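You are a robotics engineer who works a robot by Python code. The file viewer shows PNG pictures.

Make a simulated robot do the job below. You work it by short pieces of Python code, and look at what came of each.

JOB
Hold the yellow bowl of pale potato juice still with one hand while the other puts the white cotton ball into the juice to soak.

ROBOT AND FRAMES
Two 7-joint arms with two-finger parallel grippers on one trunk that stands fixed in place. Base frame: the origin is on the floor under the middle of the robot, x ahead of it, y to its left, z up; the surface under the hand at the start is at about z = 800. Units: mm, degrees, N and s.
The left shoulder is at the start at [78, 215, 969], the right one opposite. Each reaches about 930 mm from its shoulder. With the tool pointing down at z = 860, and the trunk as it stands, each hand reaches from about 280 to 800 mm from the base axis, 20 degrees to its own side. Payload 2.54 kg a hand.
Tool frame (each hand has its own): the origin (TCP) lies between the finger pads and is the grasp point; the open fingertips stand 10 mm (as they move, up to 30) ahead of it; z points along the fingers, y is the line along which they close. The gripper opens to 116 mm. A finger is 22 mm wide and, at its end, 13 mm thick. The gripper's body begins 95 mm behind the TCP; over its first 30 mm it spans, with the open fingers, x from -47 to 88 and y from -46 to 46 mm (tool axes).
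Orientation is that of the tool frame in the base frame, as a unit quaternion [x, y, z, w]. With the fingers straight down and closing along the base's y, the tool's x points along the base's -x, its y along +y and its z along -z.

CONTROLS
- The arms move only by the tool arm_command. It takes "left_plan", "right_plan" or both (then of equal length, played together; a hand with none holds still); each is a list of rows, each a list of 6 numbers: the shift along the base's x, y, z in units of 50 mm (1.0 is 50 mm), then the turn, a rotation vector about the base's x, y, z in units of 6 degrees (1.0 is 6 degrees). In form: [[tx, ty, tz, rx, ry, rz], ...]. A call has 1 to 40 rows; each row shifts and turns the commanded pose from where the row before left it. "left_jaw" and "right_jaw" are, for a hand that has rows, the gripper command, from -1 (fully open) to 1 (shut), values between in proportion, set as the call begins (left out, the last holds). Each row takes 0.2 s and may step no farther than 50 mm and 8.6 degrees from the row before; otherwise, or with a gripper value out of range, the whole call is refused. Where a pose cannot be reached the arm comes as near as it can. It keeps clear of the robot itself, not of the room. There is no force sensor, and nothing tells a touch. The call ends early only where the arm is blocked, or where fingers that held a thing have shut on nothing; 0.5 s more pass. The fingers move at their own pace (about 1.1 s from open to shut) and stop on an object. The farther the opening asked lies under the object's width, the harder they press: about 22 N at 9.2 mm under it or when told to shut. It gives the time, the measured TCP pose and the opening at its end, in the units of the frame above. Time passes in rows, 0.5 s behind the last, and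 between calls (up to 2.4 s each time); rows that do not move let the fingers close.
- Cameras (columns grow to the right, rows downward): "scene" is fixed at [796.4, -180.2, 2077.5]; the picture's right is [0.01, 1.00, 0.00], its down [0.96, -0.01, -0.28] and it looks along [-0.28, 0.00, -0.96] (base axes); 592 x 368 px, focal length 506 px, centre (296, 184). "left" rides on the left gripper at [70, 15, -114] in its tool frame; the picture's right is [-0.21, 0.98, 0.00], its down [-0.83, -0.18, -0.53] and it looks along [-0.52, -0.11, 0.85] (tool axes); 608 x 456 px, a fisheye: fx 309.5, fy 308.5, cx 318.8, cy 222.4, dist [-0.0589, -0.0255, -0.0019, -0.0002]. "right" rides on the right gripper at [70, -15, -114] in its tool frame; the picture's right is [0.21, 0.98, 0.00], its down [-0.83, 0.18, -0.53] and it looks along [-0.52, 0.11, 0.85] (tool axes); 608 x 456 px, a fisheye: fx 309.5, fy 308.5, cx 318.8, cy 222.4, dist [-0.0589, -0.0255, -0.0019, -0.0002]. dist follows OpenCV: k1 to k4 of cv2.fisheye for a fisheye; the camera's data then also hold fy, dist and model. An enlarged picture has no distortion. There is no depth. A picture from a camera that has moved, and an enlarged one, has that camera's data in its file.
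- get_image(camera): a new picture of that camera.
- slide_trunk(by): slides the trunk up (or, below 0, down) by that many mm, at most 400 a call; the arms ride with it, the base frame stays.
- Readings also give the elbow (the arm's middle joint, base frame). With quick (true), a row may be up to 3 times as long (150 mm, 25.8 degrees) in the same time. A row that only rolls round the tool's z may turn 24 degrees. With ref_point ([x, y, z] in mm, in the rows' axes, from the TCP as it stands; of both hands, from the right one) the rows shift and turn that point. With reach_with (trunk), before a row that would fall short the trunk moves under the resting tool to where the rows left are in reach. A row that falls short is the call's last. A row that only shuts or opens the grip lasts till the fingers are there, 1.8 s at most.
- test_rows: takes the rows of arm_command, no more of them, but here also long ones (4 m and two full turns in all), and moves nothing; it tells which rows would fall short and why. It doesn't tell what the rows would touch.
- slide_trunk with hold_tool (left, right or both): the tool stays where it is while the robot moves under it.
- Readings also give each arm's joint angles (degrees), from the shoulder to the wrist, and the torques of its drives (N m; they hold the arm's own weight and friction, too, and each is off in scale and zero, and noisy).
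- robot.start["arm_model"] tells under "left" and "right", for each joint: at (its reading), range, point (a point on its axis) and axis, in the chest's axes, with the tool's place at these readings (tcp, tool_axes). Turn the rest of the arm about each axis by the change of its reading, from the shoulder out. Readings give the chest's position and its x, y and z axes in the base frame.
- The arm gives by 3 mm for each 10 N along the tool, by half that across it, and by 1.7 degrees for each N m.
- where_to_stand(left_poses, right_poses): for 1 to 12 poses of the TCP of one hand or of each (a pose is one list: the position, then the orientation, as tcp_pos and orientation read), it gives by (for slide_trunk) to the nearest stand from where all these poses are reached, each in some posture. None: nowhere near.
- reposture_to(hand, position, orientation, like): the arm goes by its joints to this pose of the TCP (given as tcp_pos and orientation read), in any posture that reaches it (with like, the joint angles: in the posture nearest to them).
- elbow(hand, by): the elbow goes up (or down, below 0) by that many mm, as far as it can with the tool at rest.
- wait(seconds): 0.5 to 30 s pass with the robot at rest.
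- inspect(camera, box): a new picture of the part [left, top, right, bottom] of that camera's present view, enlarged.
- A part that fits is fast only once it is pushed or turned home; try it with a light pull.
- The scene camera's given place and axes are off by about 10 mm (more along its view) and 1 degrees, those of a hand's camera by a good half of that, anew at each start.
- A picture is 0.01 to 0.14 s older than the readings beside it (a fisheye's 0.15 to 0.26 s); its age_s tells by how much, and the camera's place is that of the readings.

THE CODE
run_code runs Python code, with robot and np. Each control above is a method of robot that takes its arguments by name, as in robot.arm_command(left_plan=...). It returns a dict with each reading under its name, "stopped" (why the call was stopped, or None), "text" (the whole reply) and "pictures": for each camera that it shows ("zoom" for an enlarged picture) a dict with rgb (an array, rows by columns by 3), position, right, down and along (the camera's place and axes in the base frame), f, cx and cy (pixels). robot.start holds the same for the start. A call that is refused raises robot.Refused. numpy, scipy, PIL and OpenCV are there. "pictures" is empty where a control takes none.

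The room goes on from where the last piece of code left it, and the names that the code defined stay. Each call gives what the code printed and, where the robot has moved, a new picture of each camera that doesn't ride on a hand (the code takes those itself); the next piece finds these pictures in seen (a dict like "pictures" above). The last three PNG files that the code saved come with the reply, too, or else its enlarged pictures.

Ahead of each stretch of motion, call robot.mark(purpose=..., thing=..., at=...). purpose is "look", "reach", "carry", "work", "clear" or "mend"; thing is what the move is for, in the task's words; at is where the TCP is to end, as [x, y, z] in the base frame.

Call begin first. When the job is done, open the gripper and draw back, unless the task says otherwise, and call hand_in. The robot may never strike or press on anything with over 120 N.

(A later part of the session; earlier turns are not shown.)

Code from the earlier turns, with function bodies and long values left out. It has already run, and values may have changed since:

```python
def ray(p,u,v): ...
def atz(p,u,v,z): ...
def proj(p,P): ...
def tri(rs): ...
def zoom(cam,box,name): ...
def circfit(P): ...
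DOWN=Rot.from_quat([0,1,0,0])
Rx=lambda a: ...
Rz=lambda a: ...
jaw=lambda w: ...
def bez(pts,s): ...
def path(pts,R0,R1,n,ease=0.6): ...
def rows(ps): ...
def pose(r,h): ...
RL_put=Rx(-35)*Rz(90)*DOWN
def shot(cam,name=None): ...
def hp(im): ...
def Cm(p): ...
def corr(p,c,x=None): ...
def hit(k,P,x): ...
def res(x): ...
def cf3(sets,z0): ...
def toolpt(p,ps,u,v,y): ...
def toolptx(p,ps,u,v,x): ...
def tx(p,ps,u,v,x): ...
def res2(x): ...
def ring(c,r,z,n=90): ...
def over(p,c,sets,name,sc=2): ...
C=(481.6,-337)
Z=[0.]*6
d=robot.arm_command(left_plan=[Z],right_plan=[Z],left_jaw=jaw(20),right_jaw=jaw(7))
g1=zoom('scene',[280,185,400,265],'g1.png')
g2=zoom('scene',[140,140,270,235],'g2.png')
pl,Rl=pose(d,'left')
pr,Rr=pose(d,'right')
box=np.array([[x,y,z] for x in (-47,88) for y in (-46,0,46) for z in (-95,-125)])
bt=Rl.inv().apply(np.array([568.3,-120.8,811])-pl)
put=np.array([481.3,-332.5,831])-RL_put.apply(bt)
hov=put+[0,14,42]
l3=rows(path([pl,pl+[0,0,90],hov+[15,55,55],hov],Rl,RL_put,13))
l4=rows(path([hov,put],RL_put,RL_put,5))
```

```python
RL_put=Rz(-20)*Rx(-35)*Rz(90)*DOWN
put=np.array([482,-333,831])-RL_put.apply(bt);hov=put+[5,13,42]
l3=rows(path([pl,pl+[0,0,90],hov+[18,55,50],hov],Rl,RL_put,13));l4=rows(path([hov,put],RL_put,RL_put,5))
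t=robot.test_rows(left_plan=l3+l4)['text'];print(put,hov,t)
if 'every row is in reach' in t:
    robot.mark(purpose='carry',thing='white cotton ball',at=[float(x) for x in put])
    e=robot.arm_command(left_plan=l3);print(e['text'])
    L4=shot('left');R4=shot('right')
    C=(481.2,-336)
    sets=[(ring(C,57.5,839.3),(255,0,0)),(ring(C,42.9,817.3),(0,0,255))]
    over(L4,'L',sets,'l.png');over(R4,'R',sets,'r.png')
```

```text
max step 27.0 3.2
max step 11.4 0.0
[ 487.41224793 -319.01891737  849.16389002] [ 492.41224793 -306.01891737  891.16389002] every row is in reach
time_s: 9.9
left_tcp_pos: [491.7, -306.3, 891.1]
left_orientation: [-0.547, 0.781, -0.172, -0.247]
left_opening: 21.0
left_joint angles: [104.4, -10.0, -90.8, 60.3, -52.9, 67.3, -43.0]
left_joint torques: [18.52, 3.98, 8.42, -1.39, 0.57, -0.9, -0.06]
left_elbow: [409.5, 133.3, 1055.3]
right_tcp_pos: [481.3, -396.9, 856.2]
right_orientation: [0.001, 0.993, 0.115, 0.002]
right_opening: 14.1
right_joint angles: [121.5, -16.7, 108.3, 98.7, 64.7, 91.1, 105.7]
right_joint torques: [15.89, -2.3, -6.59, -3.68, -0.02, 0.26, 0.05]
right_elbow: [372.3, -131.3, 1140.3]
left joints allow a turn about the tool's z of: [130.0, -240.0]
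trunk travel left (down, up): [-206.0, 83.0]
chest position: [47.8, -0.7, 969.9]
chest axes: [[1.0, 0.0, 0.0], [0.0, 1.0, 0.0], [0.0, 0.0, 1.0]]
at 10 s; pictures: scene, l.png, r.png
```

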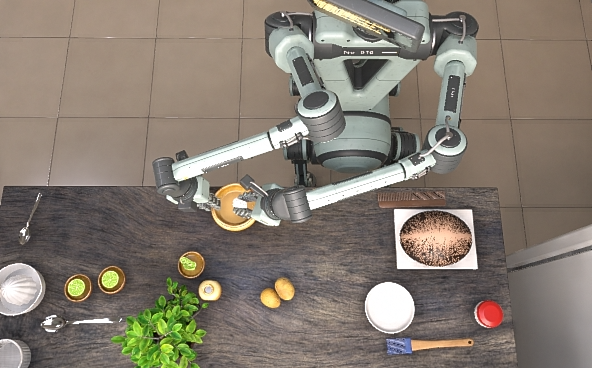

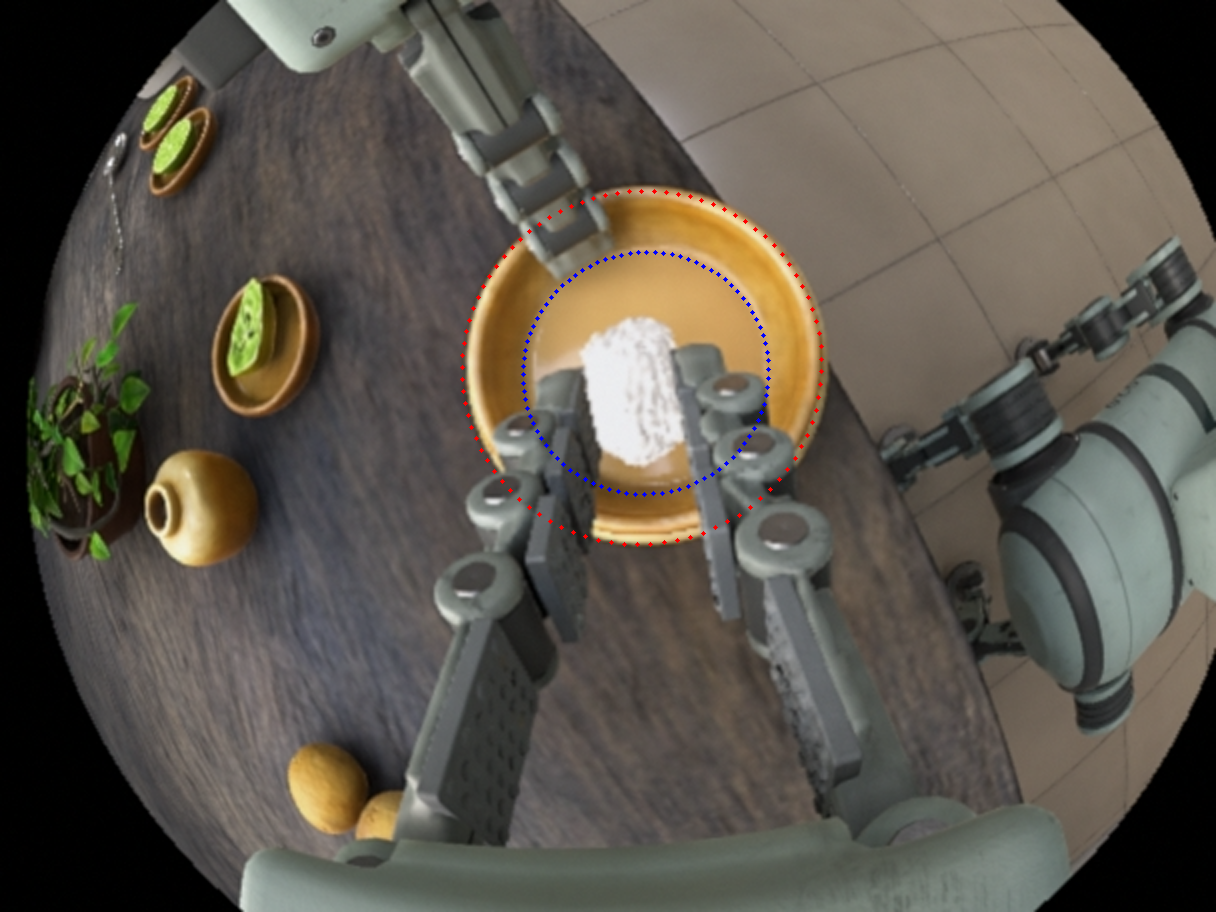

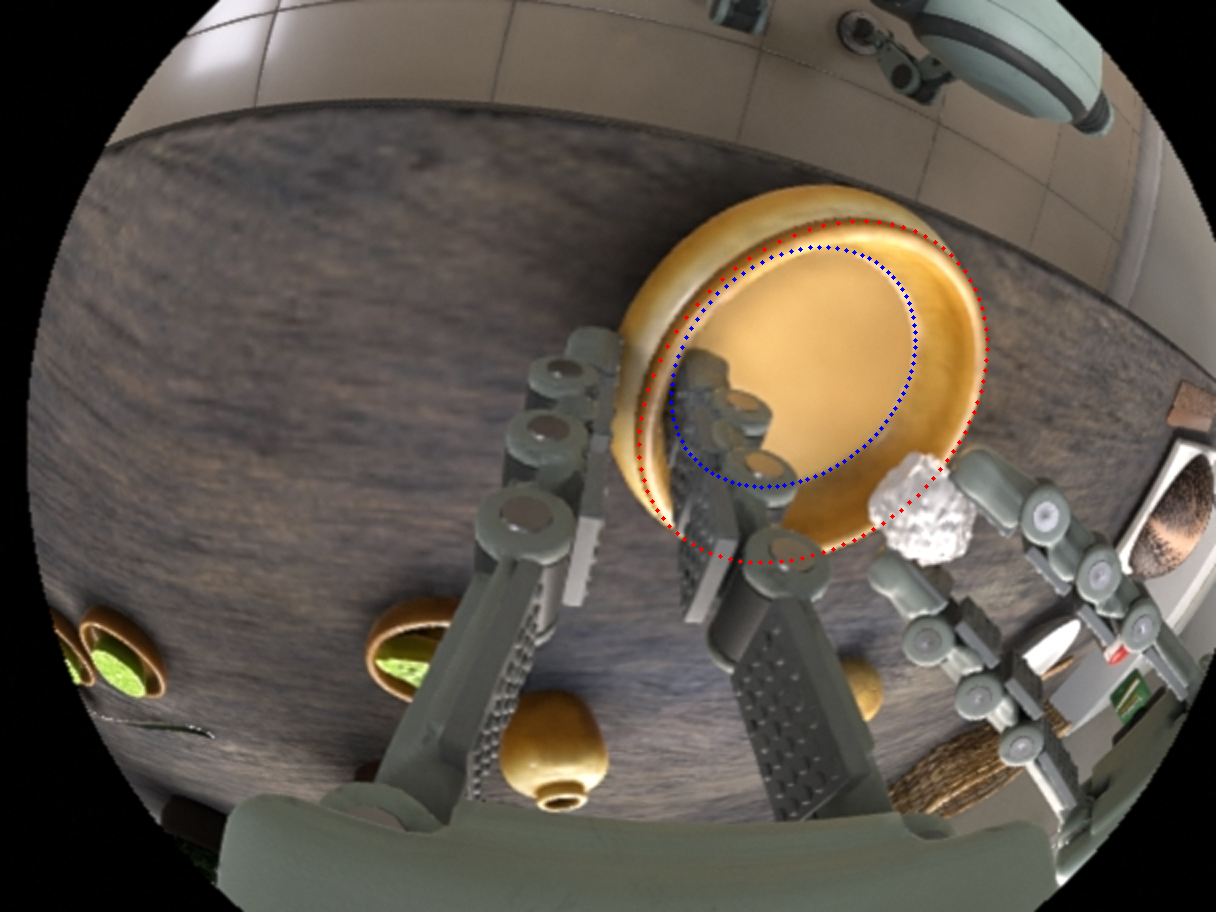

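```python
pl,Rl=pose(e,'left')
print(tri([ray(corr(L4,'L'),634/2,391/2),ray(corr(R4,'R'),922/2,508/2)]),pl+Rl.apply(bt))
put2=put+[-0.5,-1,-1]
l4=rows(path([pl,put2+[0,0,15],put2],Rl,Rl,5))
robot.mark(purpose='carry',thing='white cotton ball',at=[float(x) for x in put2])
f=robot.arm_command(left_plan=l4);print(f['text'])
L5=shot('left','l.png');g2=zoom('right',[290,80,510,300],'g2.png')
```

```text
(array([ 486.72959499, -322.17975969,  871.88835683]), [np.float64(0.8663482872344566), np.float64(0.8663482872343267)]) [ 486.25357625 -320.28135016  872.94653432]
max step 12.3 0.0
time_s: 11.3
left_tcp_pos: [489.3, -321.3, 848.4]
left_orientation: [-0.547, 0.781, -0.172, -0.247]
left_opening: 21.0
left_joint angles: [101.5, -11.8, -93.8, 60.5, -53.9, 63.3, -43.5]
left_joint torques: [17.69, 2.55, 8.58, -0.74, 0.51, -0.92, -0.01]
left_elbow: [410.5, 122.3, 1033.8]
right_tcp_pos: [481.3, -397.0, 856.2]
right_orientation: [0.001, 0.993, 0.115, 0.002]
right_opening: 14.1
right_joint angles: [121.5, -16.7, 108.2, 98.7, 64.7, 91.2, 105.7]
right_joint torques: [16.37, -1.61, -6.31, -4.1, 0.04, 0.49, 0.03]
right_elbow: [372.3, -131.3, 1140.3]
left joints allow a turn about the tool's z of: [130.0, -240.0]
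trunk travel left (down, up): [-206.0, 83.0]
chest position: [47.6, -0.2, 968.4]
chest axes: [[1.0, 0.0, -0.0001], [0.0, 1.0, -0.0001], [0.0001, 0.0001, 1.0]]
g2.png (608, 608, 3) {'position': array([ 411.9, -438.5,  962.8]), 'right': array([-0.2131,  0.9517,  0.2214]), 'down': array([0.8255, 0.0541, 0.5618]), 'along': array([ 0.5227,  0.3024, -0.7971]), 'f': 641.4, 'cx': 65.5, 'cy': 406.4, 'age_s': 0.213}
at 13 s; pictures: scene, l.png, g2.png
```

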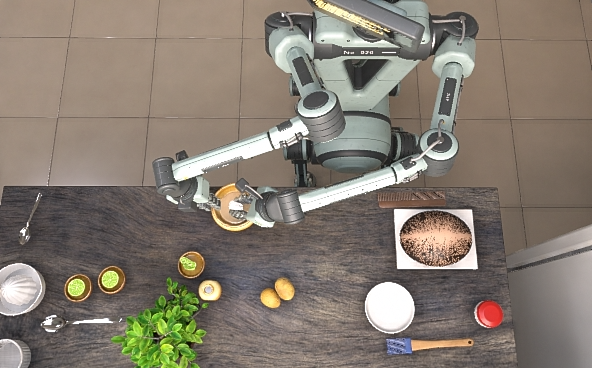

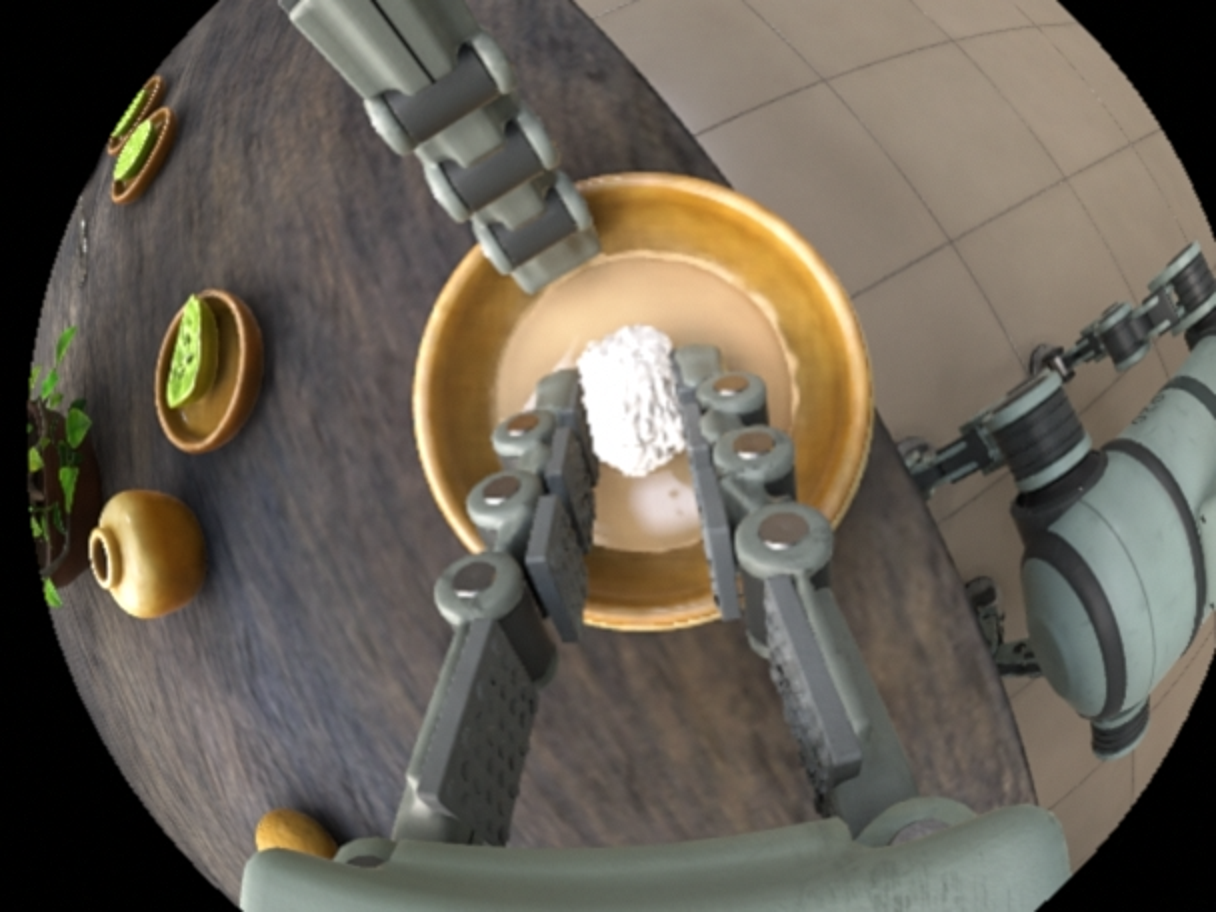

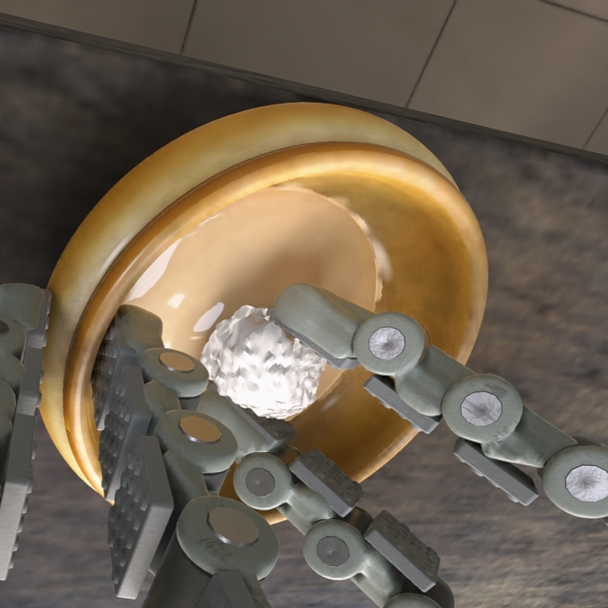

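```python
robot.mark(purpose='clear',thing='white cotton ball',at=[487.3,-321,848.4])
g=robot.arm_command(left_plan=[[-2/50,0,0,0,0,0],Z,Z],left_jaw=jaw(41));print(g['text'])
L6=shot('left','l.png');g2=zoom('right',[290,80,510,300],'g2.png')
```

```text
time_s: 14.2
left_tcp_pos: [486.5, -320.4, 848.3]
left_orientation: [-0.549, 0.78, -0.174, -0.245]
left_opening: 40.9
left_joint angles: [101.6, -11.6, -93.9, 61.2, -54.0, 62.9, -43.0]
left_joint torques: [17.75, 2.2, 8.37, -1.69, 0.62, -0.77, -0.13]
left_elbow: [411.3, 123.5, 1038.0]
right_tcp_pos: [481.3, -397.0, 856.2]
right_orientation: [0.001, 0.993, 0.115, 0.002]
right_opening: 14.1
right_joint angles: [121.5, -16.7, 108.2, 98.6, 64.7, 91.2, 105.7]
right_joint torques: [16.32, -1.8, -6.45, -3.75, 0.08, 0.42, 0.03]
right_elbow: [372.3, -131.3, 1140.3]
left joints allow a turn about the tool's z of: [130.0, -240.0]
trunk travel left (down, up): [-206.0, 83.0]
chest position: [47.5, -0.2, 968.4]
chest axes: [[1.0, 0.0, 0.0], [0.0, 1.0, 0.0], [0.0, 0.0, 1.0]]
g2.png (608, 608, 3) {'position': array([ 411.9, -438.5,  962.8]), 'right': array([-0.2131,  0.9517,  0.2214]), 'down': array([0.8255, 0.0541, 0.5618]), 'along': array([ 0.5227,  0.3025, -0.7971]), 'f': 641.4, 'cx': 65.5, 'cy': 406.4, 'age_s': 0.219}
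at 16 s; pictures: scene, l.png, g2.png
```

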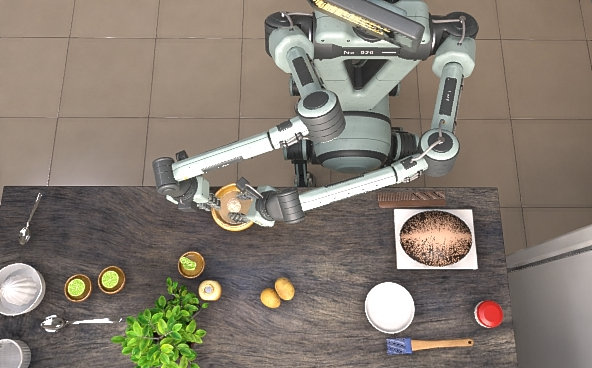

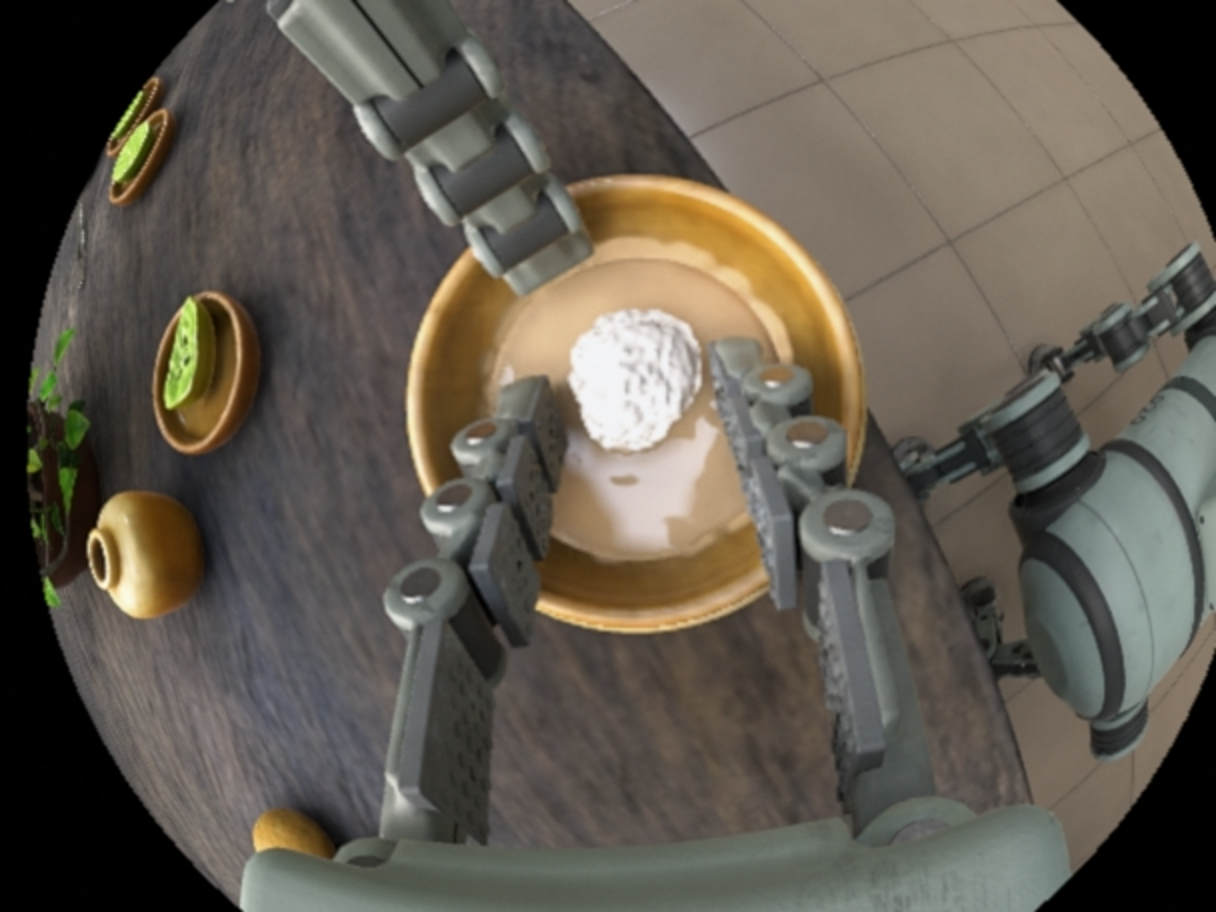

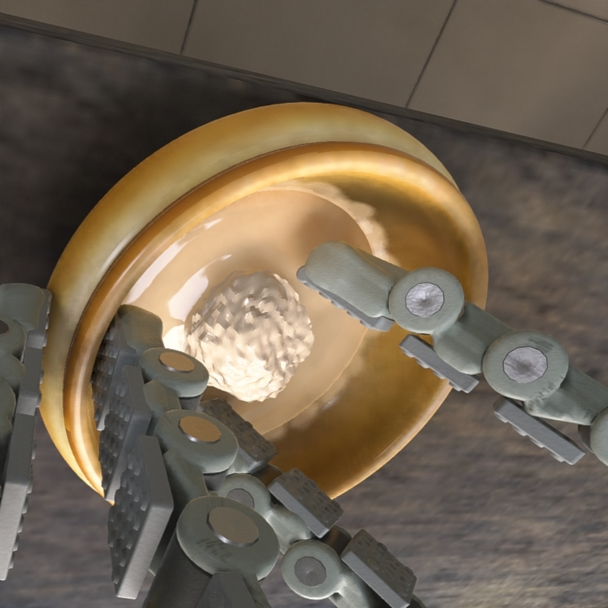

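```python
pl,Rl=pose(g,'left');pr,Rr=pose(g,'right')
endL=np.array([535,-140,955.]);midL=pl+[18,55,75]
robot.mark(purpose='clear',thing='white cotton ball',at=[float(x) for x in endL])
h=robot.arm_command(left_plan=rows(path([pl,pl+[5,14,45],midL],Rl,Rl,5)));print(h['stopped'],h['left_tcp_pos'],h['right_tcp_pos'],h['right_opening'])
g2=zoom('right',[290,80,510,300],'g2.png')
```

```text
max step 24.4 0.0
None [504.9, -264.7, 923.5] [481.3, -397.0, 856.2] 14.1
g2.png (608, 608, 3) {'position': array([ 411.9, -438.5,  962.8]), 'right': array([-0.2131,  0.9517,  0.2213]), 'down': array([0.8255, 0.0542, 0.5617]), 'along': array([ 0.5226,  0.3024, -0.7972]), 'f': 641.4, 'cx': 65.5, 'cy': 406.4, 'age_s': 0.24}
at 18 s; pictures: scene, g2.png
```

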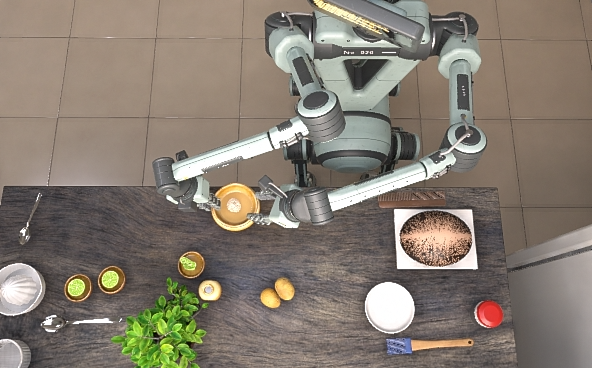

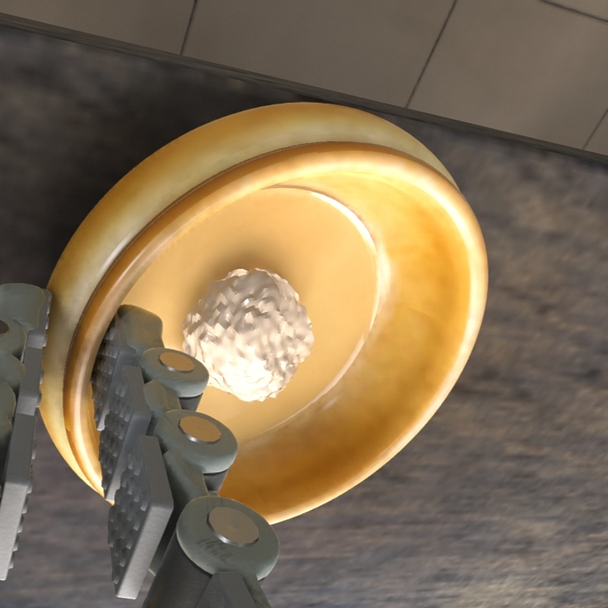

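```python
pl,Rl=pose(h,'left');pr,Rr=pose(h,'right')
midR=pr+[0,-6,50];endR=np.array([468,-450,985.])
robot.mark(purpose='clear',thing='yellow bowl',at=[float(x) for x in endR])
i=robot.arm_command(left_plan=rows(path([pl,endL],Rl,Rl,8)),left_jaw=-1,right_plan=[Z]*4+rows(path([pr,midR],Rr,Rr,4)),right_jaw=jaw(34))
print(i['stopped'],i['right_tcp_pos'],i['right_opening'])
if i['stopped'] is None and i['right_opening']>30:
    pr,Rr=pose(i,'right')
    j=robot.arm_command(right_plan=rows(path([pr,endR],Rr,Rr,5)),right_jaw=-1);print(j['text'])
g3=zoom('scene',[185,177,285,239],'g3.png');R7=shot('right','r.png')
```

```text
max step 21.2 0.0
max step 15.4 0.0
None [480.4, -402.4, 907.6] 33.6
max step 23.6 0.0
time_s: 21.1
left_tcp_pos: [535.1, -141.0, 955.2]
left_orientation: [-0.548, 0.78, -0.172, -0.248]
left_opening: 116.0
left_joint angles: [108.1, 12.4, -87.8, 72.3, -48.7, 77.4, -48.5]
left_joint torques: [18.94, 2.57, 8.7, -1.35, 0.76, -0.64, -0.07]
left_elbow: [406.4, 272.1, 1076.1]
right_tcp_pos: [468.4, -451.7, 983.3]
right_orientation: [0.001, 0.993, 0.114, 0.001]
right_opening: 115.7
right_joint angles: [130.2, -7.8, 100.6, 83.0, 54.4, 103.7, 108.8]
right_joint torques: [16.19, -4.27, -5.7, -4.94, 0.21, 0.44, 0.03]
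right_elbow: [347.2, -187.3, 1191.8]
right joints allow a turn about the tool's z of: [70.0, -310.0]
trunk travel left (down, up): [-206.0, 83.0]
chest position: [47.5, -0.3, 968.6]
chest axes: [[1.0, 0.0, 0.0], [0.0, 1.0, 0.0001], [0.0, -0.0001, 1.0]]
g3.png (368, 592, 3) {'position': array([ 796.4, -180.2, 2077.5]), 'right': array([0.0125, 0.9999, 0.    ]), 'down': array([ 0.9604, -0.012 , -0.2782]), 'along': array([-0.2782,  0.0035, -0.9605]), 'f': 2992.8, 'cx': 657.1, 'cy': 41.9, 'age_s': 0.077}
at 21 s; pictures: scene, g3.png, r.png
```

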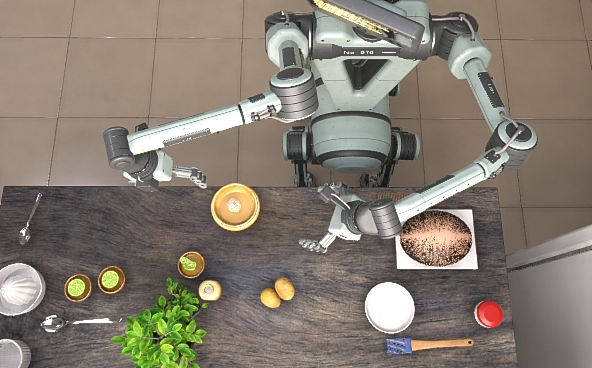

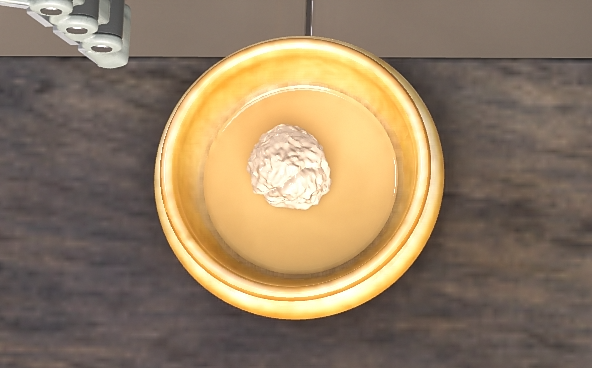

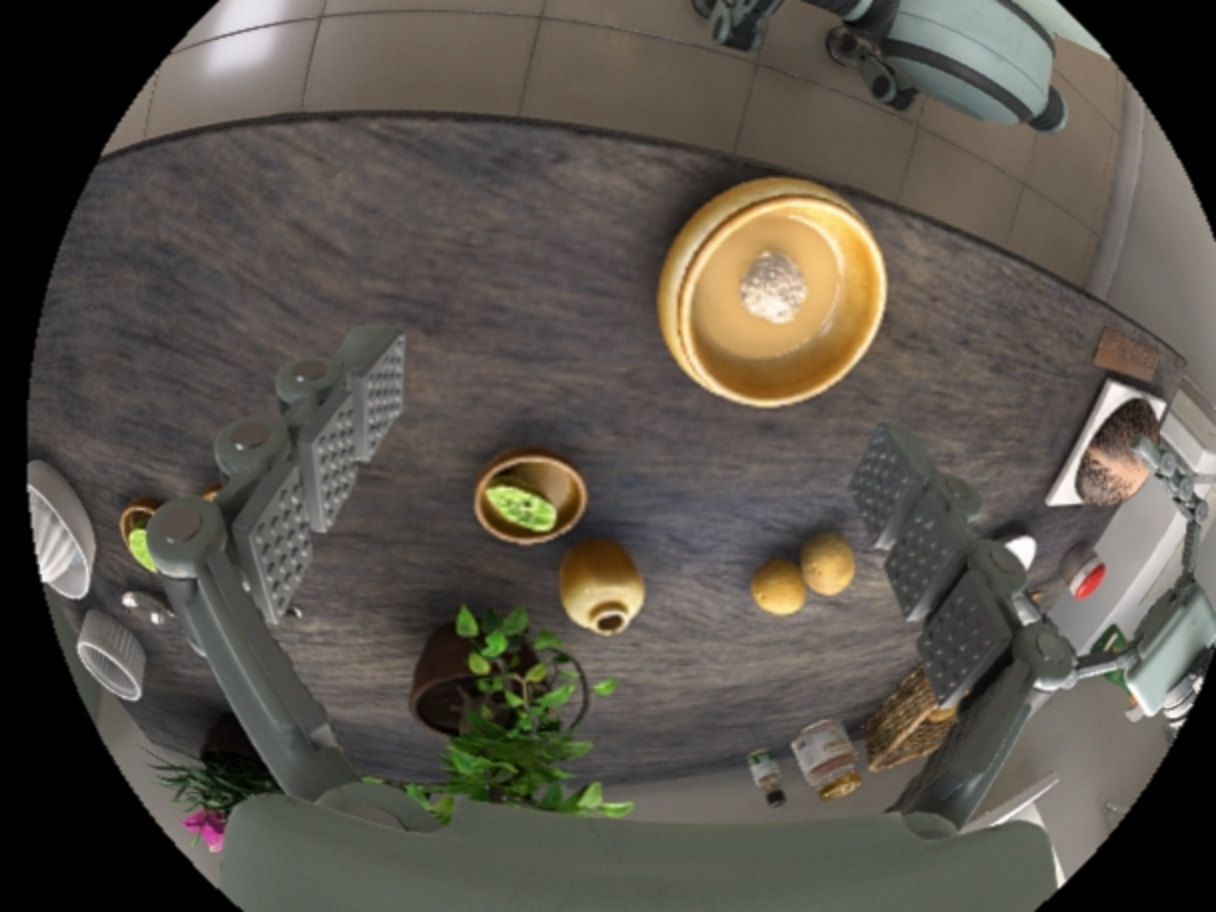

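Request:
hand_in()

```text
Handed in.
```

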